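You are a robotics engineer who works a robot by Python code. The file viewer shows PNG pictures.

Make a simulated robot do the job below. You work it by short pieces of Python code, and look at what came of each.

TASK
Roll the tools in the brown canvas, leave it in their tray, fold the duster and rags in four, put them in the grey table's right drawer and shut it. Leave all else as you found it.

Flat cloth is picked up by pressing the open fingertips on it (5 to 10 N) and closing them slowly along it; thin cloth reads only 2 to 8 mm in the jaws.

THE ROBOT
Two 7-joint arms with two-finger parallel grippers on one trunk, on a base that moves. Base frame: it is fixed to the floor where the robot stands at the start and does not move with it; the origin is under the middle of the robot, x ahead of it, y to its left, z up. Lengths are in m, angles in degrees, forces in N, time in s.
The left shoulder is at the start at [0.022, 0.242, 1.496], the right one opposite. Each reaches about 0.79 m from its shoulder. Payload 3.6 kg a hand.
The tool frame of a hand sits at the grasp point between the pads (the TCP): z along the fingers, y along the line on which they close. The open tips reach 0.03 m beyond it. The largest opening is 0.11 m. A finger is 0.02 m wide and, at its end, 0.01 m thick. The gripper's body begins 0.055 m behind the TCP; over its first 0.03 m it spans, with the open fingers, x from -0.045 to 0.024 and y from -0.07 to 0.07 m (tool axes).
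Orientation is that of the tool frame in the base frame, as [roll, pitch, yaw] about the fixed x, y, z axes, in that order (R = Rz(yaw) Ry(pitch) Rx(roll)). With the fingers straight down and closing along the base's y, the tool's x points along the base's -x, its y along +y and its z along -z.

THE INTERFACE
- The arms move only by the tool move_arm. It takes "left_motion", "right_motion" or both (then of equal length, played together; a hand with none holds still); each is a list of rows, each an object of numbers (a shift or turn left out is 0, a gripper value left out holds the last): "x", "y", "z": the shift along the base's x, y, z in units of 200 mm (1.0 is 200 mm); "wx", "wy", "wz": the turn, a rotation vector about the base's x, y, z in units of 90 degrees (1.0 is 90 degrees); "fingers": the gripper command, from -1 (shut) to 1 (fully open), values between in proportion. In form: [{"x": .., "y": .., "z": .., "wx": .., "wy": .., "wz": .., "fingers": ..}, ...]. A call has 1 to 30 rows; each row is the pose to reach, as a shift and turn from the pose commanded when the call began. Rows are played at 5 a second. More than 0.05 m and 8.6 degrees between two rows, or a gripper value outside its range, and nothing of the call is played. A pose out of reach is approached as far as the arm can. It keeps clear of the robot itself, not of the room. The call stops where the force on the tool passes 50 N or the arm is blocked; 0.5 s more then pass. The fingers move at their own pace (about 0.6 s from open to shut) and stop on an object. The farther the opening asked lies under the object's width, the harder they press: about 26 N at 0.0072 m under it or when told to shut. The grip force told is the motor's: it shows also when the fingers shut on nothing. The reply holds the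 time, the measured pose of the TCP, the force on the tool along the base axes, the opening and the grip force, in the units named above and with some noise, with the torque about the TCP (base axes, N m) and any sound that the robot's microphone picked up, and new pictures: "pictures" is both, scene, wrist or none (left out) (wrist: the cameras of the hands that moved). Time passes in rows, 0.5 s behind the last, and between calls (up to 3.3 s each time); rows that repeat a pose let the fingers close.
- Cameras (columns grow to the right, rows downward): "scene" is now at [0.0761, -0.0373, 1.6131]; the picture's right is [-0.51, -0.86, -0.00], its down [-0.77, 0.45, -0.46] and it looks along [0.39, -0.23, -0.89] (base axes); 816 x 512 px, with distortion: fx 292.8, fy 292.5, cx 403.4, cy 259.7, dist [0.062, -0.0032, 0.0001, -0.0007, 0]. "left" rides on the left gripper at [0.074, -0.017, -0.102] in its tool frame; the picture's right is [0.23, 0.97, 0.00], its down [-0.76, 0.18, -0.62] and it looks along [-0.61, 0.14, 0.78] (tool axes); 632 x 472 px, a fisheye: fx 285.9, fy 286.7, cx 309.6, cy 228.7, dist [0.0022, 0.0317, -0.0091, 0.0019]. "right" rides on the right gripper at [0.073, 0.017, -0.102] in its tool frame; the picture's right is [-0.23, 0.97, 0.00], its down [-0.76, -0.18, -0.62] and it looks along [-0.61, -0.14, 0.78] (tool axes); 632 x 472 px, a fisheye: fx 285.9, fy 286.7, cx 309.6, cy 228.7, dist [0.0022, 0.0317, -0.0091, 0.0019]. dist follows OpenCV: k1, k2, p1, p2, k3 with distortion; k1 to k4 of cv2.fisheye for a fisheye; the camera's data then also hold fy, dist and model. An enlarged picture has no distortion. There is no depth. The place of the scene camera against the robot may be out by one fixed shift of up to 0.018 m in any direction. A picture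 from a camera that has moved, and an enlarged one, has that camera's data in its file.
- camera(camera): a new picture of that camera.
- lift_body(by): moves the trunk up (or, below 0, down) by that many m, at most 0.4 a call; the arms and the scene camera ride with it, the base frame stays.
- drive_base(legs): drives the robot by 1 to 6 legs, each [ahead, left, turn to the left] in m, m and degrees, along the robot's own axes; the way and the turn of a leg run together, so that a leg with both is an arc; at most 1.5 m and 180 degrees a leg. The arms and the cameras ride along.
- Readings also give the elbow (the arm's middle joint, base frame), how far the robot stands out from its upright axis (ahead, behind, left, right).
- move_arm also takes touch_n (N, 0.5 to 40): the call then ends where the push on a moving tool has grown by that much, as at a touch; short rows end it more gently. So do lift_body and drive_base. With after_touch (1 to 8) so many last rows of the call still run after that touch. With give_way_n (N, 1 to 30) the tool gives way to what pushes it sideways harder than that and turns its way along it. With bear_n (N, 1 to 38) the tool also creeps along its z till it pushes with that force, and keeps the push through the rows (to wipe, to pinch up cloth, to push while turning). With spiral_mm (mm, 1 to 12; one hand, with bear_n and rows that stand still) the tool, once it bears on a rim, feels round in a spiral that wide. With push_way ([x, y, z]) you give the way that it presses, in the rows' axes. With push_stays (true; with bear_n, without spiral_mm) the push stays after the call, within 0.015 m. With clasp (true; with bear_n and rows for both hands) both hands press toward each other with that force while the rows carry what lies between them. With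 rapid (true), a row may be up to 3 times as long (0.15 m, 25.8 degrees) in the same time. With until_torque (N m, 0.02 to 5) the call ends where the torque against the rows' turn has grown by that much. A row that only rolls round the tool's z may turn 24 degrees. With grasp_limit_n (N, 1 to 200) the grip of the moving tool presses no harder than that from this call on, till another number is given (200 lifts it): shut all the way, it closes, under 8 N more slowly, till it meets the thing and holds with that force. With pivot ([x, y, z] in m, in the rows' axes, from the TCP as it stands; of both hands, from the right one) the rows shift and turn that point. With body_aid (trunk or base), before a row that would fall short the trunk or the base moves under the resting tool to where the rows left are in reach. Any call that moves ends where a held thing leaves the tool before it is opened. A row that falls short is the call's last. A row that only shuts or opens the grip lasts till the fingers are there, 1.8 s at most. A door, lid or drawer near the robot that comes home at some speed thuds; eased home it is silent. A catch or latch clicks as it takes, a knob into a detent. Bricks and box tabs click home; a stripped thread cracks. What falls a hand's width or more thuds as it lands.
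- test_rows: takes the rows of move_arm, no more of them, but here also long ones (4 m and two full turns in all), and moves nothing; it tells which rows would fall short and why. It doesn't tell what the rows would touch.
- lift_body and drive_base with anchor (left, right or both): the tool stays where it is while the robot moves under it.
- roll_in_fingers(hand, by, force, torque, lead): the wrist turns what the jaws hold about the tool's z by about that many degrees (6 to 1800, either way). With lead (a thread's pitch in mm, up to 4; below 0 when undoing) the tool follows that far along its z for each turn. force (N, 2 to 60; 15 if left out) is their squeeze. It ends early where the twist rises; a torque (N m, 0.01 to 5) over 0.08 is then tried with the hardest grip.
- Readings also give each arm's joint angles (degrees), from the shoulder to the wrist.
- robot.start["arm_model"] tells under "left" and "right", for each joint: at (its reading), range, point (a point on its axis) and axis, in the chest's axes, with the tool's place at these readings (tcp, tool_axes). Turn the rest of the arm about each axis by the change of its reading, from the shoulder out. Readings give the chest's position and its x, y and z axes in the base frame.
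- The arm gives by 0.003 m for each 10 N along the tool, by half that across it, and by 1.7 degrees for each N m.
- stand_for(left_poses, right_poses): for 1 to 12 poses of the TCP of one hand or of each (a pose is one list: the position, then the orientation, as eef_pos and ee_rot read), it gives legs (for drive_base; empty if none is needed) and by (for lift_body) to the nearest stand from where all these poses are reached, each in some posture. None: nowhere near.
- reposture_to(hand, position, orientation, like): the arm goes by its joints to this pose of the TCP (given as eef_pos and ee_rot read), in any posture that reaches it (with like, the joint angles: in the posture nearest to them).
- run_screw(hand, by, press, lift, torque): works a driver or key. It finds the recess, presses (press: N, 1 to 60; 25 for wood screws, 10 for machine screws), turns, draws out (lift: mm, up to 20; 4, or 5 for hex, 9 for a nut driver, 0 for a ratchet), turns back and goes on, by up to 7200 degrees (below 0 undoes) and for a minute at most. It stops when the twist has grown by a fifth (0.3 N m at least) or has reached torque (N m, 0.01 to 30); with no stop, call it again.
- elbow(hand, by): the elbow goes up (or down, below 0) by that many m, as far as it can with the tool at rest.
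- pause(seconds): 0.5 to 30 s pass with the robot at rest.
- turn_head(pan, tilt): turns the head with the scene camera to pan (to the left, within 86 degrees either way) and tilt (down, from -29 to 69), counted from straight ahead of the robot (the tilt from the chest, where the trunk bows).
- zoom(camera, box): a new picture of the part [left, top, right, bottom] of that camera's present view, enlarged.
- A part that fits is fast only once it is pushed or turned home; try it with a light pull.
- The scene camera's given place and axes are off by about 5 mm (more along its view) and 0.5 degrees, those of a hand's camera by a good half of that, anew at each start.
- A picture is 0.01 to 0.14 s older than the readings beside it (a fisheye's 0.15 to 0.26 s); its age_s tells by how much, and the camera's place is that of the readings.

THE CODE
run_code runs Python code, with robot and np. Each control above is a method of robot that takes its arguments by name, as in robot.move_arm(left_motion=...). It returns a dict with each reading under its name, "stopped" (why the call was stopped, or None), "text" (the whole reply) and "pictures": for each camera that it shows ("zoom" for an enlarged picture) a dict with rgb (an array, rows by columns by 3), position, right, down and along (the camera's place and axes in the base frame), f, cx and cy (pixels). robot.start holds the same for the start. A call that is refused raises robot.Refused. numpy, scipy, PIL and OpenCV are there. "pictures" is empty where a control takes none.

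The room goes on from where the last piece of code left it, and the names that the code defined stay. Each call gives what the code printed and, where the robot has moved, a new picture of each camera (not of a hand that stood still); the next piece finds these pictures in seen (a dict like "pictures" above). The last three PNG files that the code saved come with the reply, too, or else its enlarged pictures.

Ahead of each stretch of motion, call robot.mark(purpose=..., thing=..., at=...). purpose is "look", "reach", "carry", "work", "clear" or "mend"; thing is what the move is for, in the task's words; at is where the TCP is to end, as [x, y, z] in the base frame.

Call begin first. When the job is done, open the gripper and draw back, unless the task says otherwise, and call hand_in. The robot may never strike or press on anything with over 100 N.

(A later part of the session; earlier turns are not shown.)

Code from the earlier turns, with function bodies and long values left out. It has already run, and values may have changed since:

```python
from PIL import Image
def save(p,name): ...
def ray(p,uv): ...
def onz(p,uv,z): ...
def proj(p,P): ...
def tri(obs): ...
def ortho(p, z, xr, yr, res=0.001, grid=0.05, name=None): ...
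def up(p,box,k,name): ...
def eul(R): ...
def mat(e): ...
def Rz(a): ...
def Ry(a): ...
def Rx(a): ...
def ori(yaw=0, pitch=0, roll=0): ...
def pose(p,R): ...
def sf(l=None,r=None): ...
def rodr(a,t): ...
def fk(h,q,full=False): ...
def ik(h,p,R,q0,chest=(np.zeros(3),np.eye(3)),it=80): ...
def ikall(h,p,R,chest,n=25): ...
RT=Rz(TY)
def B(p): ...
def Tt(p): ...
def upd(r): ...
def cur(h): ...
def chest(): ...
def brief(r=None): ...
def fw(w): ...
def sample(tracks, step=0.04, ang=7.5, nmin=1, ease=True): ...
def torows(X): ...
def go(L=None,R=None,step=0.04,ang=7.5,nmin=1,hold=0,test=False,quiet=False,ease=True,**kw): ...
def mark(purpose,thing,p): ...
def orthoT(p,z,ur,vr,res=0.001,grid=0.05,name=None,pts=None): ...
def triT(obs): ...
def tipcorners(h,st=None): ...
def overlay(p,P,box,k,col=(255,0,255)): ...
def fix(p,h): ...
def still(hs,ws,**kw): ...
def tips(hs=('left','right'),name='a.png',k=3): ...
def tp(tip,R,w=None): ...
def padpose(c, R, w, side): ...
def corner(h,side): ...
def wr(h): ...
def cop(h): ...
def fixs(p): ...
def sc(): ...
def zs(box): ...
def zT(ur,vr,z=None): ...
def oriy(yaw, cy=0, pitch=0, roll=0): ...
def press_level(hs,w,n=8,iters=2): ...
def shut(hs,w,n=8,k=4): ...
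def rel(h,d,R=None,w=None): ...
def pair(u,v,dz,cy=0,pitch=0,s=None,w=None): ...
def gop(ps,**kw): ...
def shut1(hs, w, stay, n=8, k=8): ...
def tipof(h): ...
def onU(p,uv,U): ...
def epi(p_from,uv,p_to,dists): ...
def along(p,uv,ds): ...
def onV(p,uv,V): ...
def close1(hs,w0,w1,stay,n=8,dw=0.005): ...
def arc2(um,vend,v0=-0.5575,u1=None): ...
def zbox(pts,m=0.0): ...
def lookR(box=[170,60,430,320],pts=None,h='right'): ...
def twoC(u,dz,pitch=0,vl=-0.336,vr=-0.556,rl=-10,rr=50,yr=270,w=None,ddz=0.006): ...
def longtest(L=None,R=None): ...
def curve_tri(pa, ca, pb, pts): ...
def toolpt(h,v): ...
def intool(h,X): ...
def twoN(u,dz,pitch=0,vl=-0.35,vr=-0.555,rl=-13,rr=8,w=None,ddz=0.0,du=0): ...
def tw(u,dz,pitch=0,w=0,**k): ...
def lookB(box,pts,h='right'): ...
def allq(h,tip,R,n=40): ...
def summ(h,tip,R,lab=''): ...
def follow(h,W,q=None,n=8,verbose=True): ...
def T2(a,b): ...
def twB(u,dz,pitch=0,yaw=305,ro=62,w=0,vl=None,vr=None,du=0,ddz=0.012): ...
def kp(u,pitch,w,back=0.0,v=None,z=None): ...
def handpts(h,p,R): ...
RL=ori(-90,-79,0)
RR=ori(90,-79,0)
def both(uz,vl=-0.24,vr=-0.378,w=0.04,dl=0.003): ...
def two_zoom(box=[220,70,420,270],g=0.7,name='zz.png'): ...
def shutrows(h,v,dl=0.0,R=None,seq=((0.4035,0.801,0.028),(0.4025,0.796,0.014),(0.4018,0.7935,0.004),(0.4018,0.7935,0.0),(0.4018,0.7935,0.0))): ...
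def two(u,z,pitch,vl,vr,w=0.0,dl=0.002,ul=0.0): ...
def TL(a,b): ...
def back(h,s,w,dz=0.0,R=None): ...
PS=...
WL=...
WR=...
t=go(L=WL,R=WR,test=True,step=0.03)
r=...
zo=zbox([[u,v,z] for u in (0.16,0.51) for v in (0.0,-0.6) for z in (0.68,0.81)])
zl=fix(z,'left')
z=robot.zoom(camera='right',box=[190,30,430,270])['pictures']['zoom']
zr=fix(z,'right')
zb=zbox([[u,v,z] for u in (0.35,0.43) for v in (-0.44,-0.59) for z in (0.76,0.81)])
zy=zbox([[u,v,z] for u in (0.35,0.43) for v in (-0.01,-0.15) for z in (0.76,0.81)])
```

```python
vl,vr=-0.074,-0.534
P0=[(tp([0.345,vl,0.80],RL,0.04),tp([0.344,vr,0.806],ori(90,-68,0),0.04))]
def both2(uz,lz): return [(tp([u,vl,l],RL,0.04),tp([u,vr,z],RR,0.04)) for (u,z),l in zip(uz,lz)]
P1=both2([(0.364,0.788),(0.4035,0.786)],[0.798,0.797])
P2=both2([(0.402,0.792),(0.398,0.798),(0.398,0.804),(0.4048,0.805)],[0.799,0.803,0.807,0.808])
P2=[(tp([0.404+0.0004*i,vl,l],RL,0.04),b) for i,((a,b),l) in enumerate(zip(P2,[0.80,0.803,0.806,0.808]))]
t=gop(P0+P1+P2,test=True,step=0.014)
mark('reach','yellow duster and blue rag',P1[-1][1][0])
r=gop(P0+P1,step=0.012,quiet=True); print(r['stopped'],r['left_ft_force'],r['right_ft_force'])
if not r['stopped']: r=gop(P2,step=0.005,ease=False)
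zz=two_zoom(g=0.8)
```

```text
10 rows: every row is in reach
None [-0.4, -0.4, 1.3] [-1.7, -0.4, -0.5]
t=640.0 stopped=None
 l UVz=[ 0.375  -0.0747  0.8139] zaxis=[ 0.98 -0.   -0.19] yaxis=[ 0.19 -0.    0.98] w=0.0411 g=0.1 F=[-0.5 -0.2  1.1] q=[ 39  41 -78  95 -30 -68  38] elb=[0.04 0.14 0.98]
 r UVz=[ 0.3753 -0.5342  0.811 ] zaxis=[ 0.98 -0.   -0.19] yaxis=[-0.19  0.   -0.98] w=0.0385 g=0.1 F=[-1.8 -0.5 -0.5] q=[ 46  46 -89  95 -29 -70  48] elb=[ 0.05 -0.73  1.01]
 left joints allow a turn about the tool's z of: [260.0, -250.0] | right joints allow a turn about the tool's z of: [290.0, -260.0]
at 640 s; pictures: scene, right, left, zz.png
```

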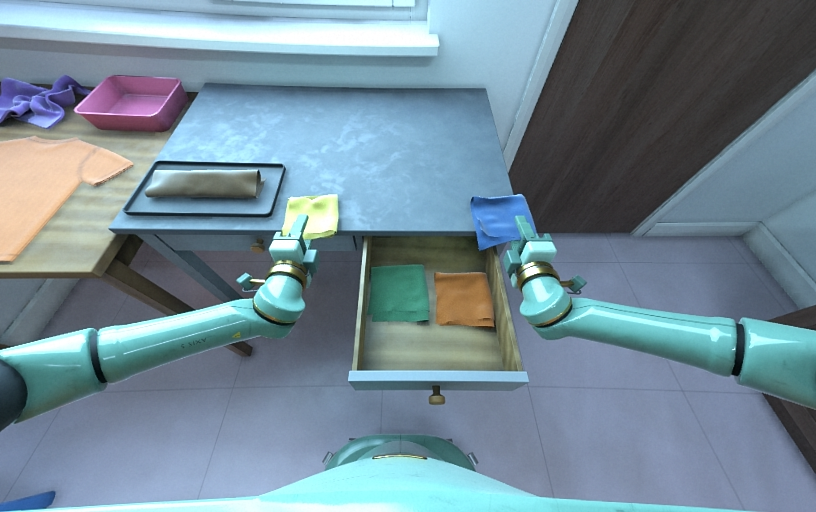

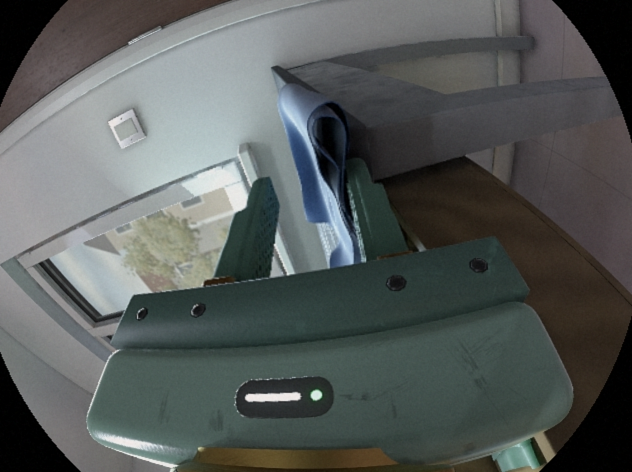

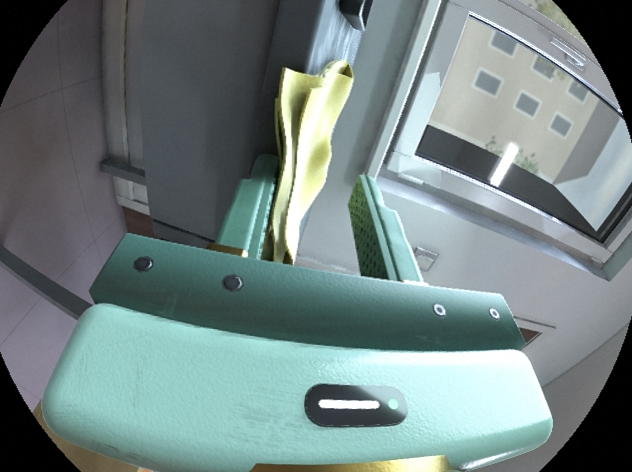

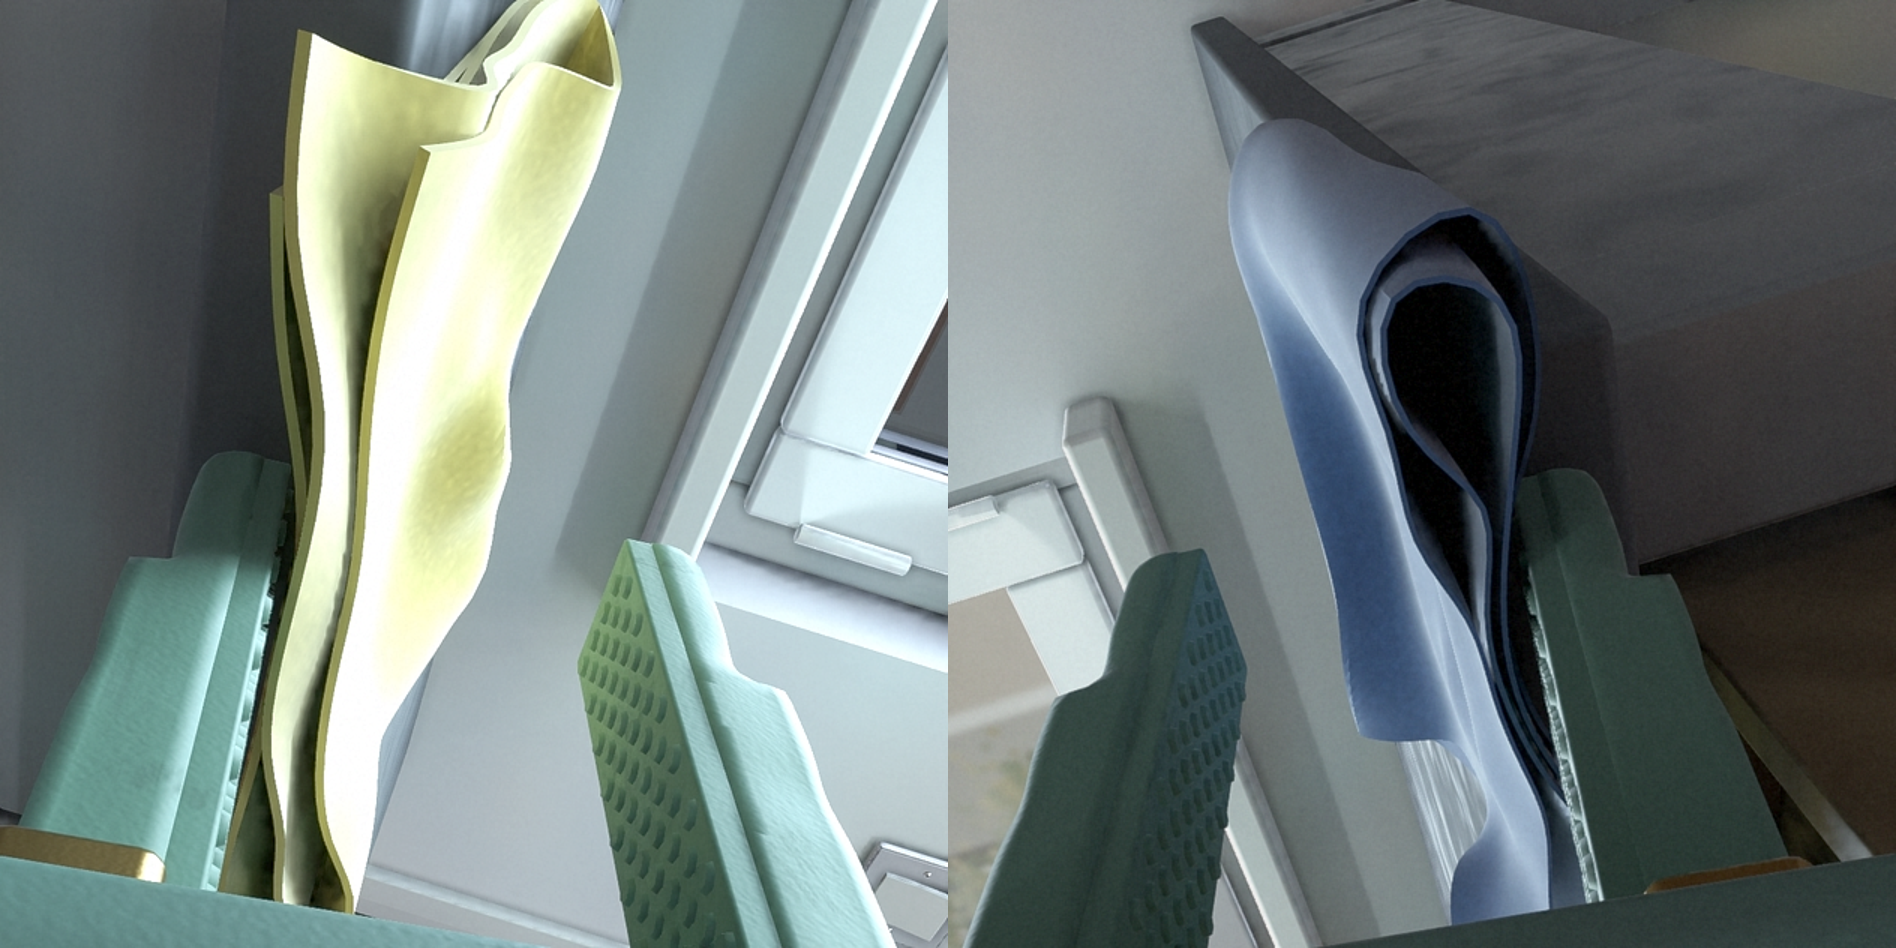

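```python
mark('reach','yellow duster and blue rag',cur('right')[0]+[0,0,-0.011])
sq=((0.404,0.801,0.028),(0.4032,0.796,0.014),(0.4026,0.7935,0.005),(0.4026,0.7935,0.0),(0.4026,0.7935,0.0))
r=upd(robot.move_arm(left_motion=shutrows('left',vl,0.0035,seq=sq),right_motion=shutrows('right',vr))); brief(r)
zz=two_zoom(box=[240,90,400,250],g=0.8)
PA=[two(0.385,0.812,-76,-0.074,-0.534),two(0.358,0.85,-67,-0.074,-0.534),two(0.325,0.885,-57,-0.09,-0.528),two(0.285,0.892,-48,-0.19,-0.485),two(0.258,0.875,-43,-0.262,-0.45),two(0.25,0.83,-43,-0.27,-0.446)]
t=gop(PA,test=True,step=0.018)
PB=[two(u,z,p,-0.27,-0.446) for u,z,p in ((0.245,0.785,-43),(0.22,0.769,-37),(0.19,0.751,-26),(0.168,0.731,-14),(0.156,0.712,-8))]
longtest(L=[a for a,b in PA+PB],R=[b for a,b in PA+PB])
```

```text
t=641.7 stopped=None
 l UVz=[ 0.3734 -0.0737  0.8027] zaxis=[ 0.98  0.01 -0.19] yaxis=[0.19 0.01 0.98] w=0.0041 g=25.7 F=[-0.4 -0.3  1.1] q=[ 38  40 -78  93 -32 -68  40] elb=[0.04 0.13 0.98]
 r UVz=[ 0.3719 -0.5339  0.7982] zaxis=[ 0.98 -0.   -0.19] yaxis=[-0.19  0.   -0.98] w=0.0033 g=25.8 F=[-1.6 -0.4 -0.4] q=[ 45  45 -89  92 -31 -70  50] elb=[ 0.05 -0.73  1.  ]
 left joints allow a turn about the tool's z of: [260.0, -250.0] | right joints allow a turn about the tool's z of: [300.0, -260.0]
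21 rows: every row is in reach
every row is in reach
at 642 s; pictures: scene, right, left, zz.png
```

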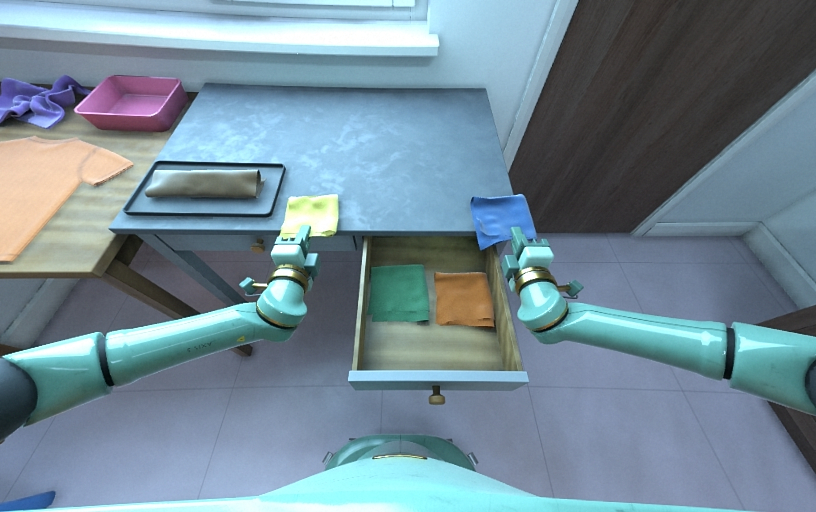

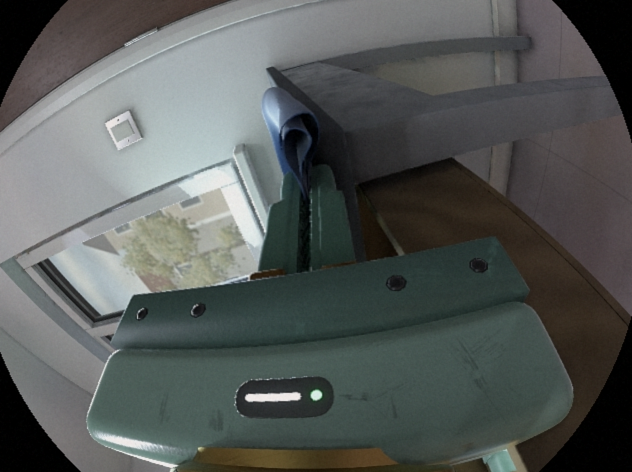

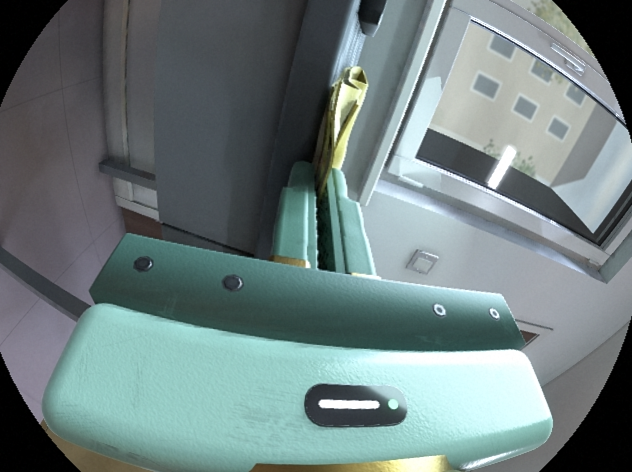

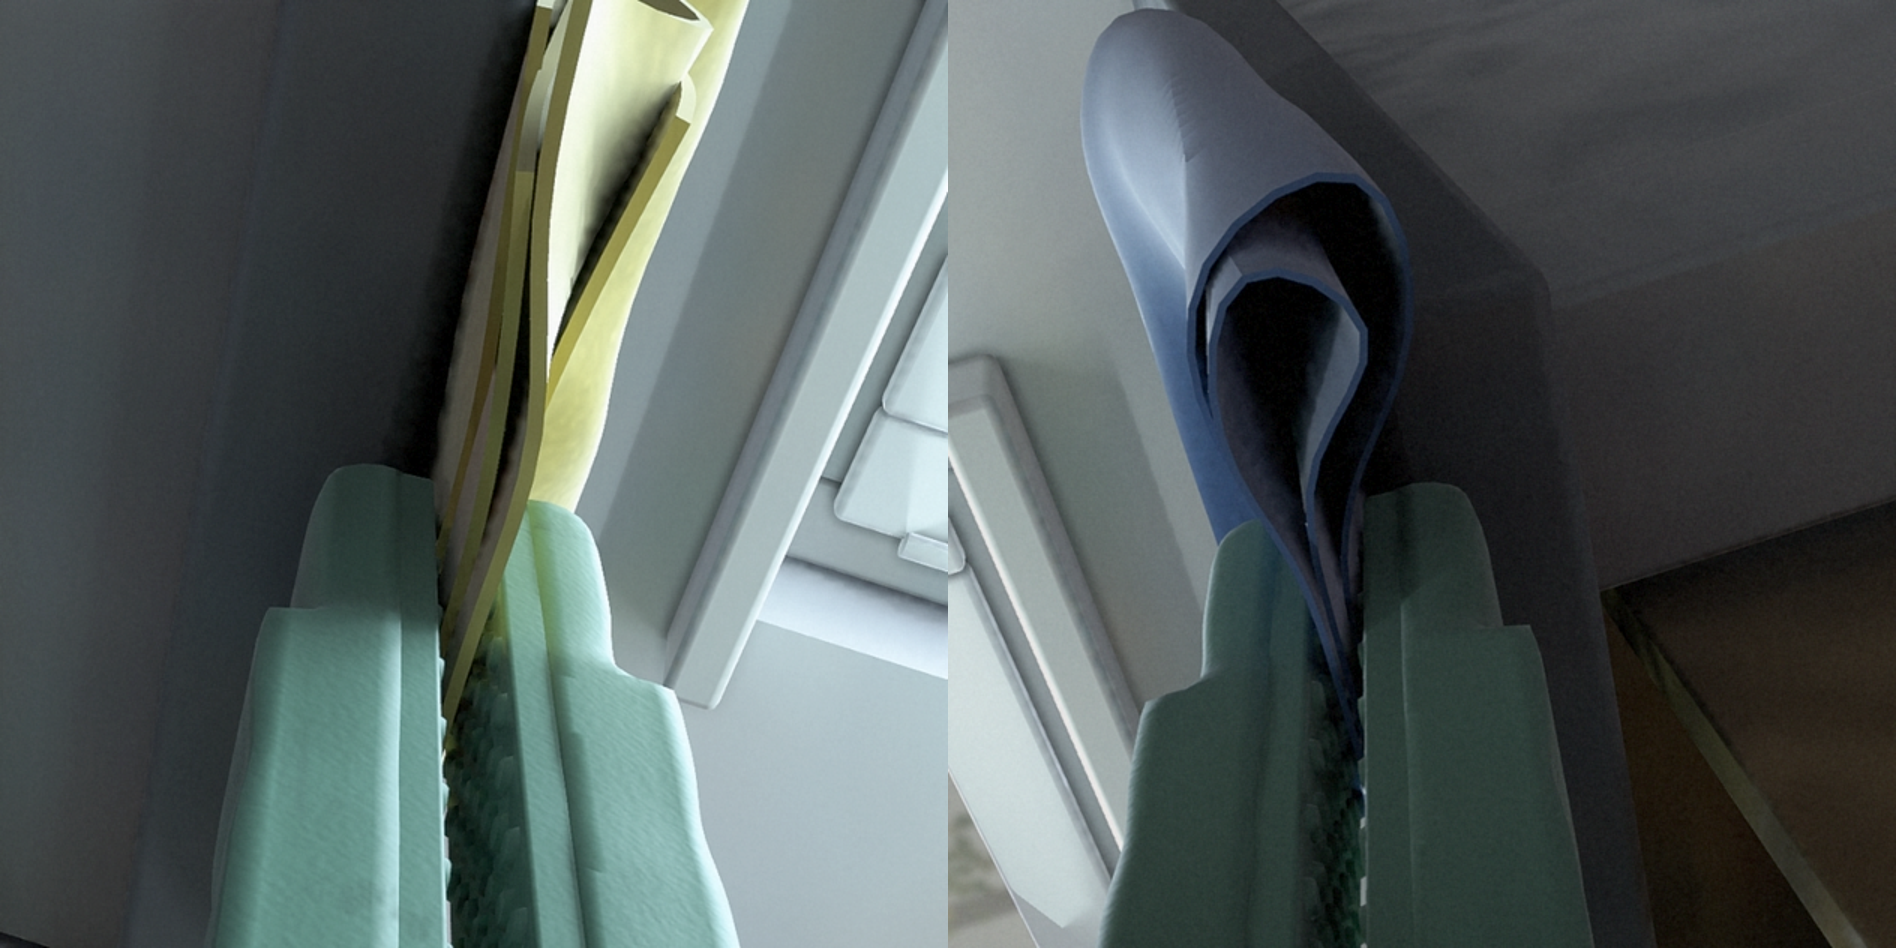

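```python
PA[-1]=two(0.25,0.845,-43,-0.27,-0.446)
mark('carry','yellow duster and blue rag',PA[-1][1][0])
r=gop(PA,step=0.018)
zo=zbox([[u,v,z] for u in (0.16,0.36) for v in (-0.17,-0.53) for z in (0.70,0.85)]); Image.fromarray((np.clip((zo['rgb']/255.)**0.9,0,1)*255).astype(np.uint8)).resize((1632,1024),Image.BICUBIC).save('z.png')
z=robot.zoom(camera='left',box=[170,0,430,260])['pictures']['zoom']; zl=fix(z,'left'); Image.fromarray((np.clip((z['rgb']/255.)**0.9,0,1)*255).astype(np.uint8)).resize((1264,1264),Image.BICUBIC).save('zl.png')
z=robot.zoom(camera='right',box=[210,20,470,280])['pictures']['zoom']; zr=fix(z,'right'); Image.fromarray((np.clip((z['rgb']/255.)**0.6,0,1)*255).astype(np.uint8)).resize((1264,1264),Image.BICUBIC).save('zr.png')
```

```text
t=646.4 stopped=None
 l UVz=[ 0.2295 -0.2697  0.8689] zaxis=[ 0.68 -0.   -0.73] yaxis=[ 0.73 -0.01  0.68] w=0.0041 g=26.1 F=[ 0.  -0.2  0.5] q=[  36   14  -74  120   34 -127   26] elb=[0.06 0.01 0.93]
 r UVz=[ 0.2302 -0.4464  0.8668] zaxis=[ 0.68 -0.   -0.73] yaxis=[-0.73 -0.   -0.68] w=0.0033 g=26.7 F=[-1.  -0.4 -0.2] q=[  50   47  -86  135   36 -108   32] elb=[ 0.06 -0.73  1.02]
 left joints allow a turn about the tool's z of: [260.0, -120.0] | right joints allow a turn about the tool's z of: [220.0, -250.0]
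at 647 s; pictures: scene, right, left, z.png, zl.png, zr.png
```

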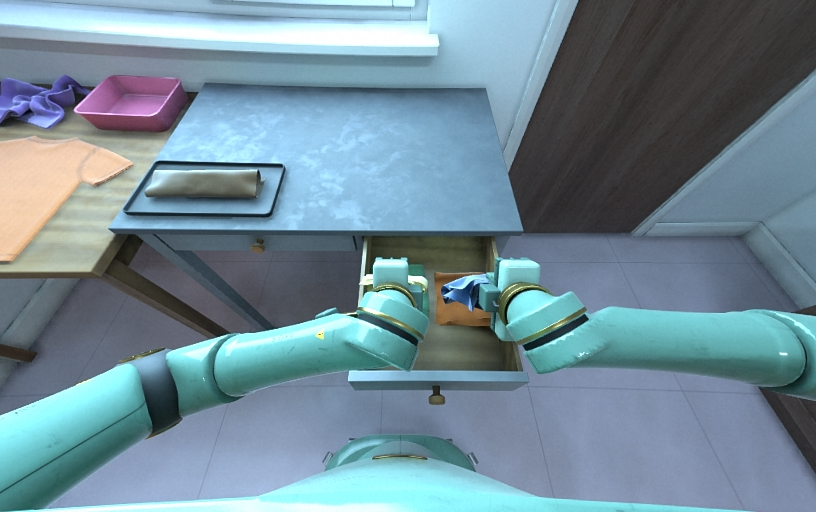

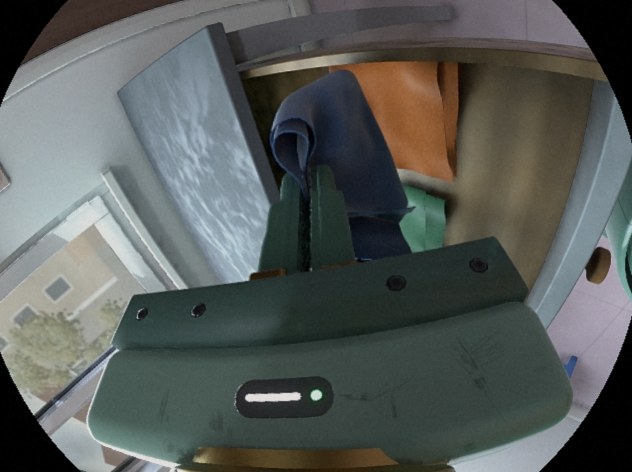

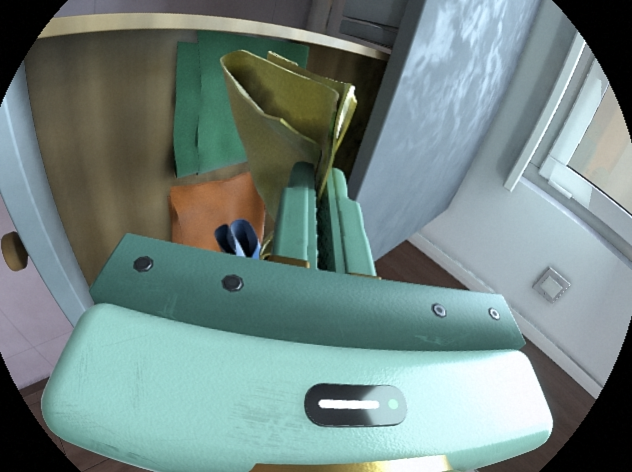

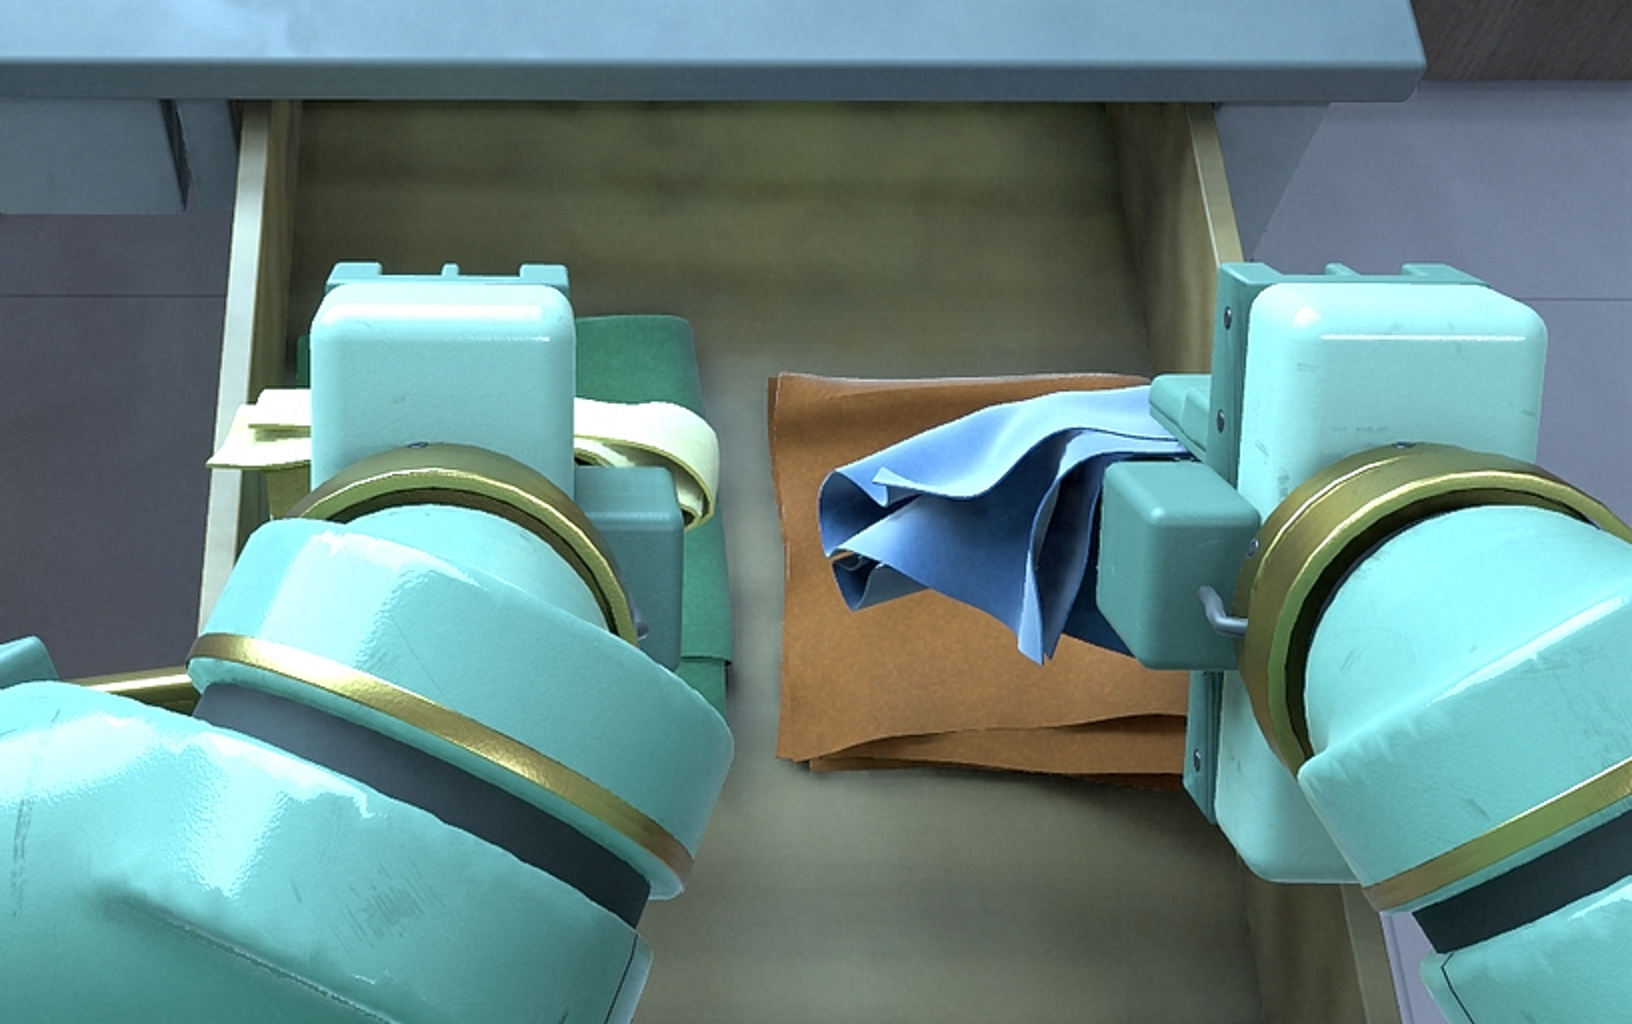

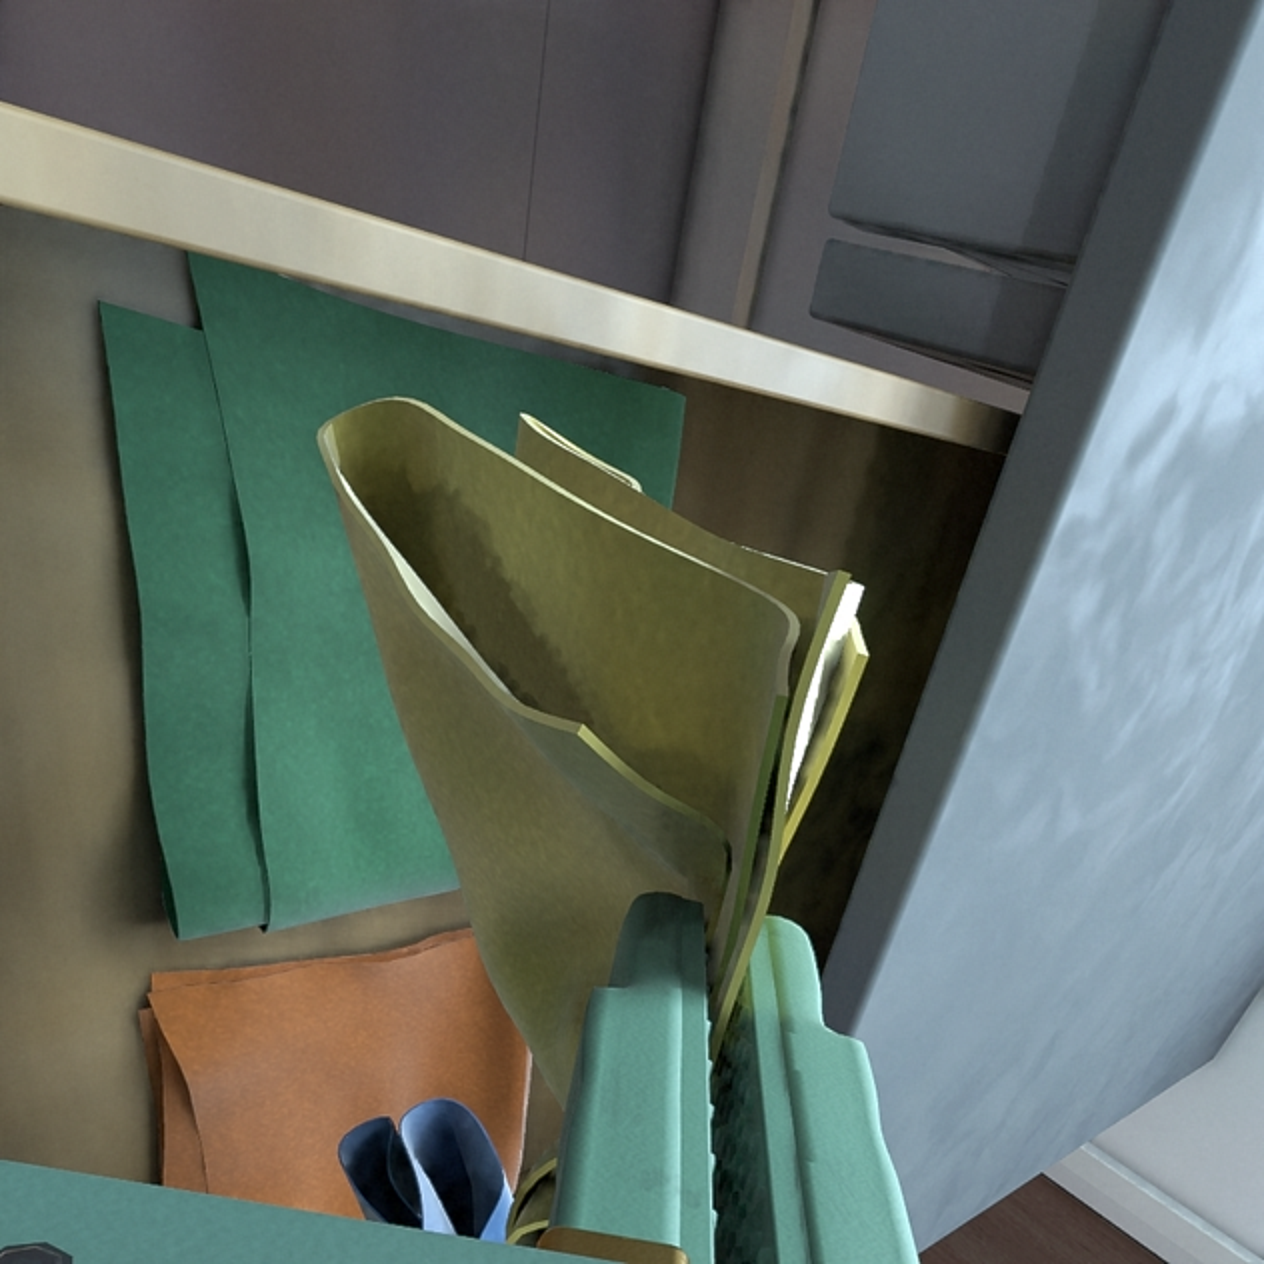

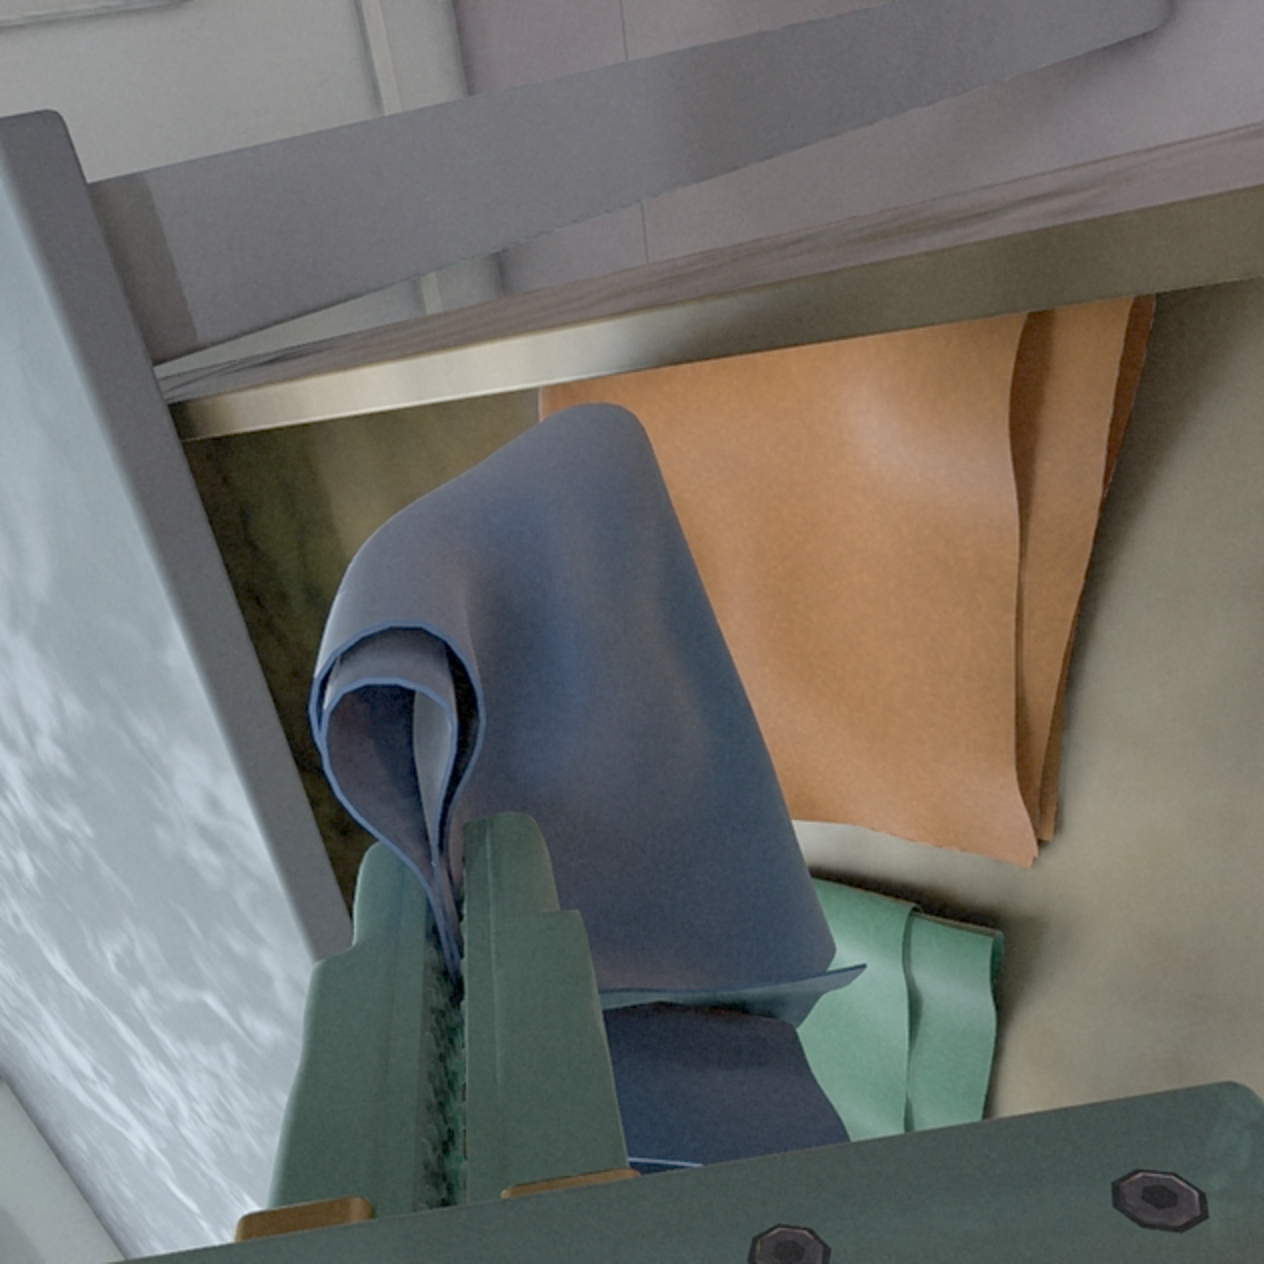

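```python
PB=[two(u,z,p,-0.27,-0.446) for u,z,p in ((0.243,0.795,-43),(0.236,0.778,-41),(0.215,0.767,-36),(0.188,0.751,-26),(0.167,0.731,-14),(0.156,0.713,-8))]
t=gop(PB,test=True,step=0.011)
mark('carry','yellow duster and blue rag',PB[-1][1][0])
if 'every row' in t['text']: r=gop(PB,step=0.011)
zo=zbox([[u,v,z] for u in (0.09,0.36) for v in (-0.17,-0.53) for z in (0.68,0.76)]); Image.fromarray((np.clip((zo['rgb']/255.)**0.9,0,1)*255).astype(np.uint8)).resize((1632,1024),Image.BICUBIC).save('z.png')
zz=two_zoom(box=[130,0,500,370],g=0.7)
```

```text
16 rows: every row is in reach
t=650.6 stopped=None
 l UVz=[ 0.152  -0.2706  0.744 ] zaxis=[ 0.14 -0.   -0.99] yaxis=[0.99 0.   0.14] w=0.0041 g=25.8 F=[0.2 0.3 0.5] q=[  30   13  -70  105   58 -120   22] elb=[0.03 0.   0.91]
 r UVz=[ 0.1519 -0.4458  0.7431] zaxis=[ 0.14  0.   -0.99] yaxis=[-0.99  0.   -0.14] w=0.0033 g=25.7 F=[-0.1 -0.5 -0.1] q=[ 47  43 -89 120  60 -94  21] elb=[ 0.06 -0.72  1.  ]
 left joints allow a turn about the tool's z of: [220.0, -110.0] | right joints allow a turn about the tool's z of: [210.0, -220.0]
at 651 s; pictures: scene, right, left, z.png, zz.png
```

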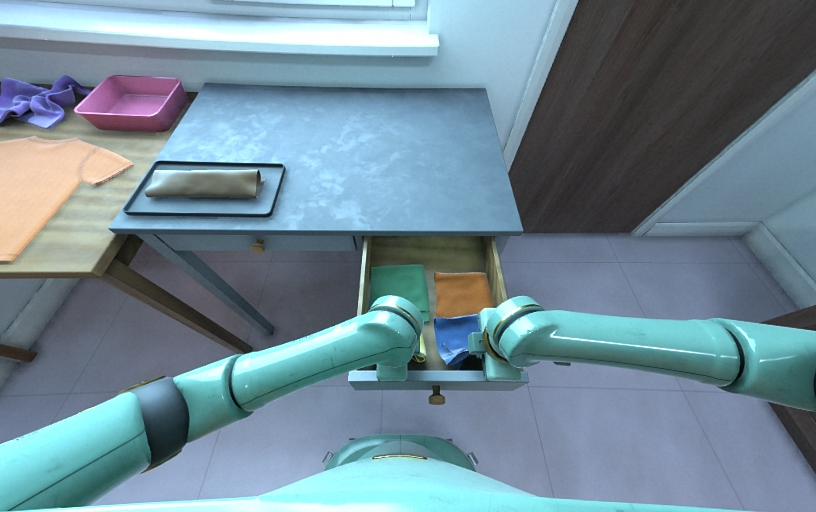

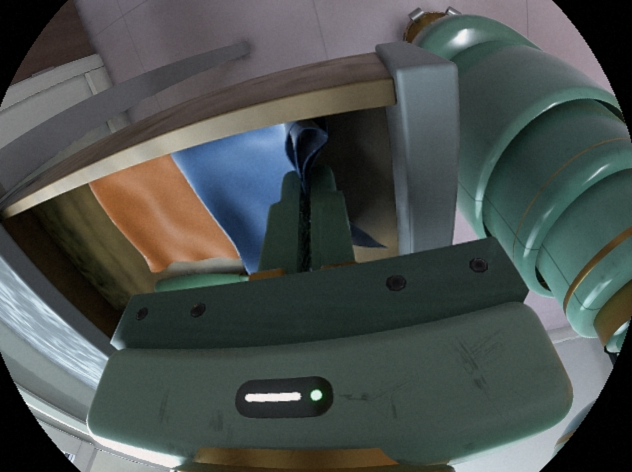

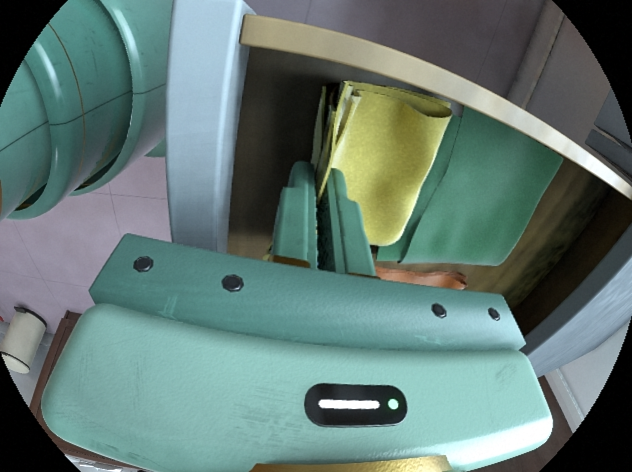

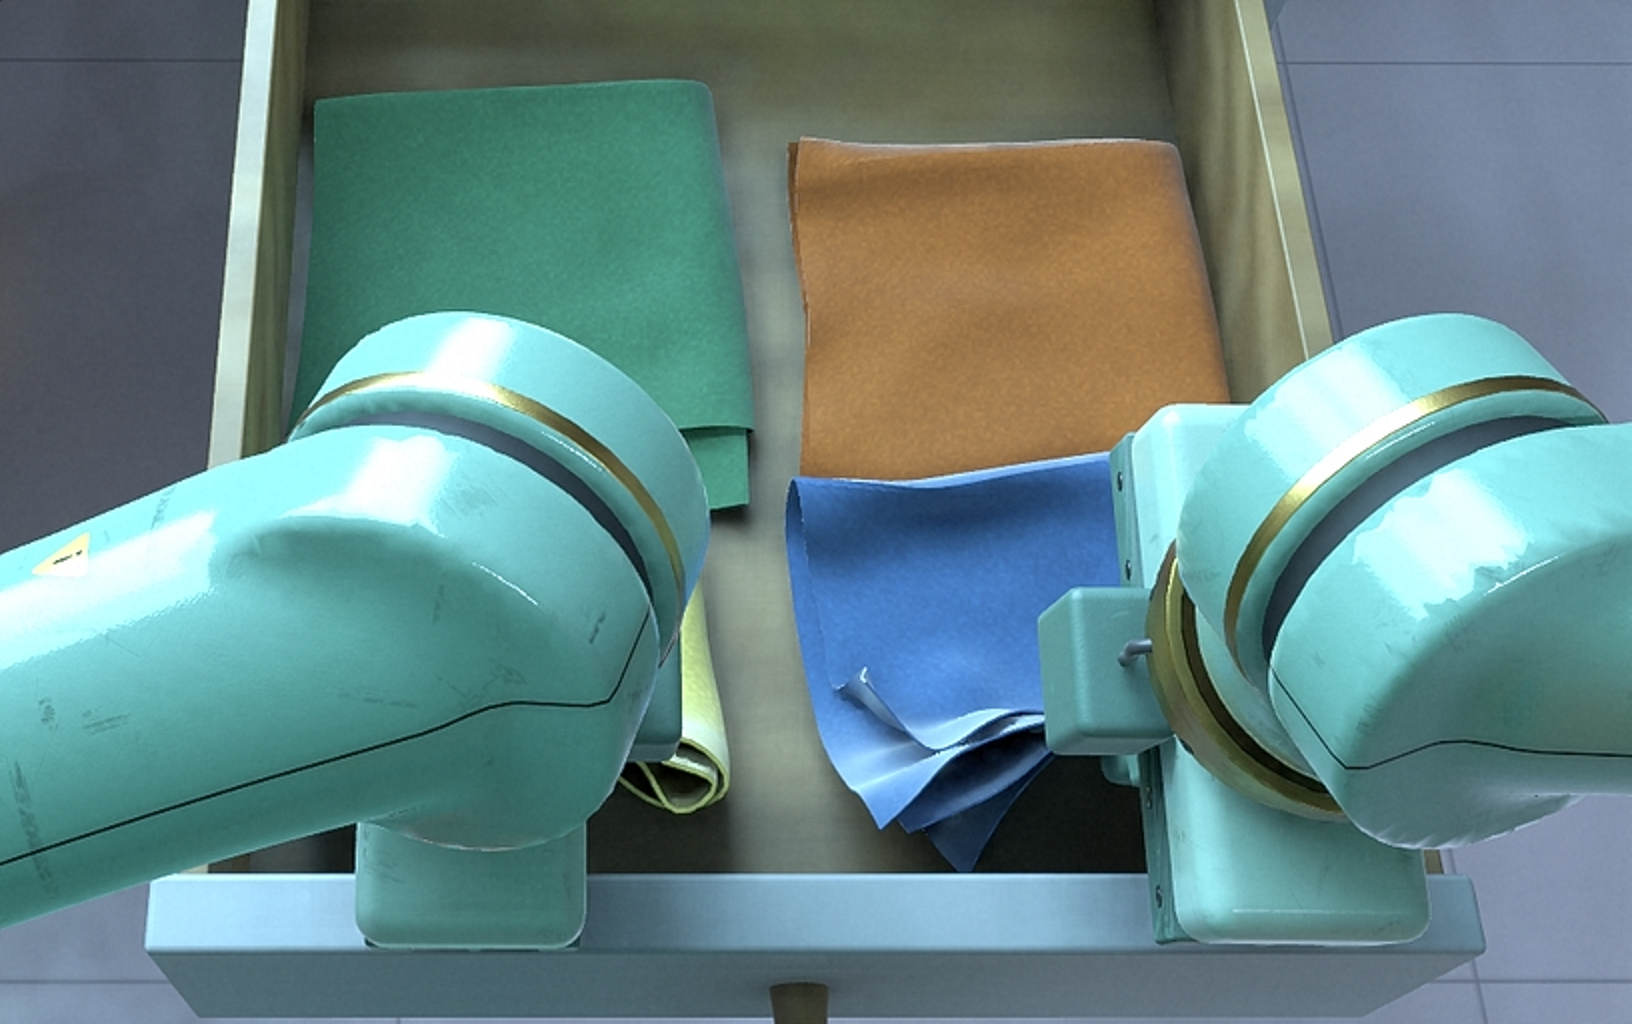

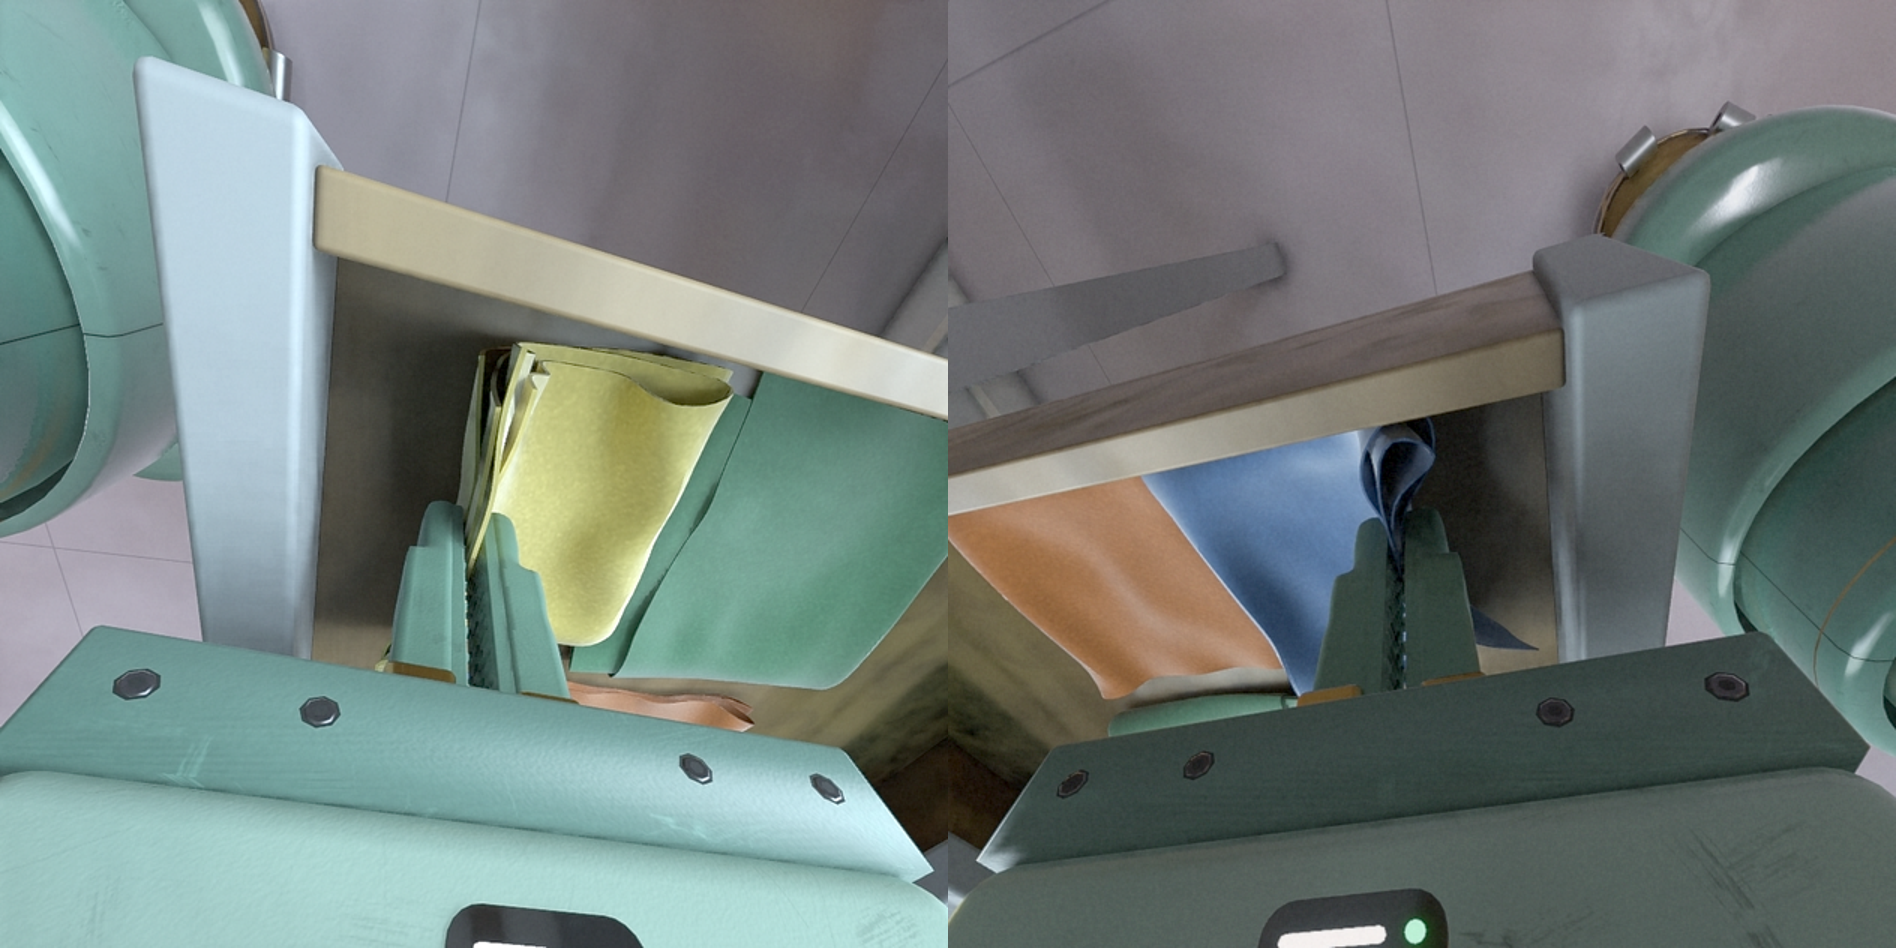

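```python
def rl(h,d,w,R=None): return tp(tipof(h)+np.array(d),cur(h)[1] if R is None else R,w)
PS=[tuple(rl(h,d,w) for h in ('left','right')) for d,w in (([0,0,-0.002],0.009),([-0.001,0,0.002],0.016),([-0.008,0,0.025],0.016),([-0.014,0,0.05],0.016))]
mark('clear','yellow duster and blue rag',PS[-1][1][0])
r=gop(PS,nmin=8,ease=False,quiet=True); print(r['stopped'],r['left_ft_force'],r['right_ft_force'])
WL=[tp([0.145,-0.255,0.80],ori(-90,-8,0),0.03),tp([0.16,-0.13,0.84],ori(-90,-10,0),0.05),tp([0.16,-0.03,0.85],ori(-90,-12,0),0.06)]
WR=[tp([0.135,-0.446,0.785],ori(90,-5,0),0.012),tp([0.10,-0.446,0.795],ori(90,0,4),0.004),tp([0.068,-0.44,0.785],ori(90,2,8),0.002)]
t=go(L=WL,R=WR,test=True,step=0.03)
if 'every row' in t['text'] and not r['stopped']:
    mark('reach',"grey table's right drawer",WR[-1][0])
    r=go(L=WL,R=WR,step=0.03)
zo=zbox([[u,v,z] for u in (0.09,0.38) for v in (-0.17,-0.53) for z in (0.68,0.76)]); Image.fromarray((np.clip((zo['rgb']/255.)**0.9,0,1)*255).astype(np.uint8)).resize((1632,1024),Image.BICUBIC).save('z.png')
```

```text
None [0.2, 0.4, 0.2] [0.1, -0.5, -0.2]
11 rows: every row is in reach
t=655.3 stopped=None
 l UVz=[ 0.1537 -0.0304  0.8792] zaxis=[ 0.21  0.   -0.98] yaxis=[ 0.98 -0.01  0.21] w=0.0592 g=0.0 F=[0.2 0.  0.4] q=[  27   62  -46  143   80 -112   12] elb=[-0.03  0.22  1.05]
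 r UVz=[ 0.0683 -0.4438  0.8151] zaxis=[-0.03  0.13 -0.99] yaxis=[-1.   -0.    0.03] w=0.0026 g=0.1 F=[ 0.4 -0.6 -0.2] q=[ 47  52 -87 140  73 -98  27] elb=[ 0.04 -0.76  1.03]
 left joints allow a turn about the tool's z of: [180.0, -160.0] | right joints allow a turn about the tool's z of: [150.0, -220.0]
at 655 s; pictures: scene, right, left, z.png
```

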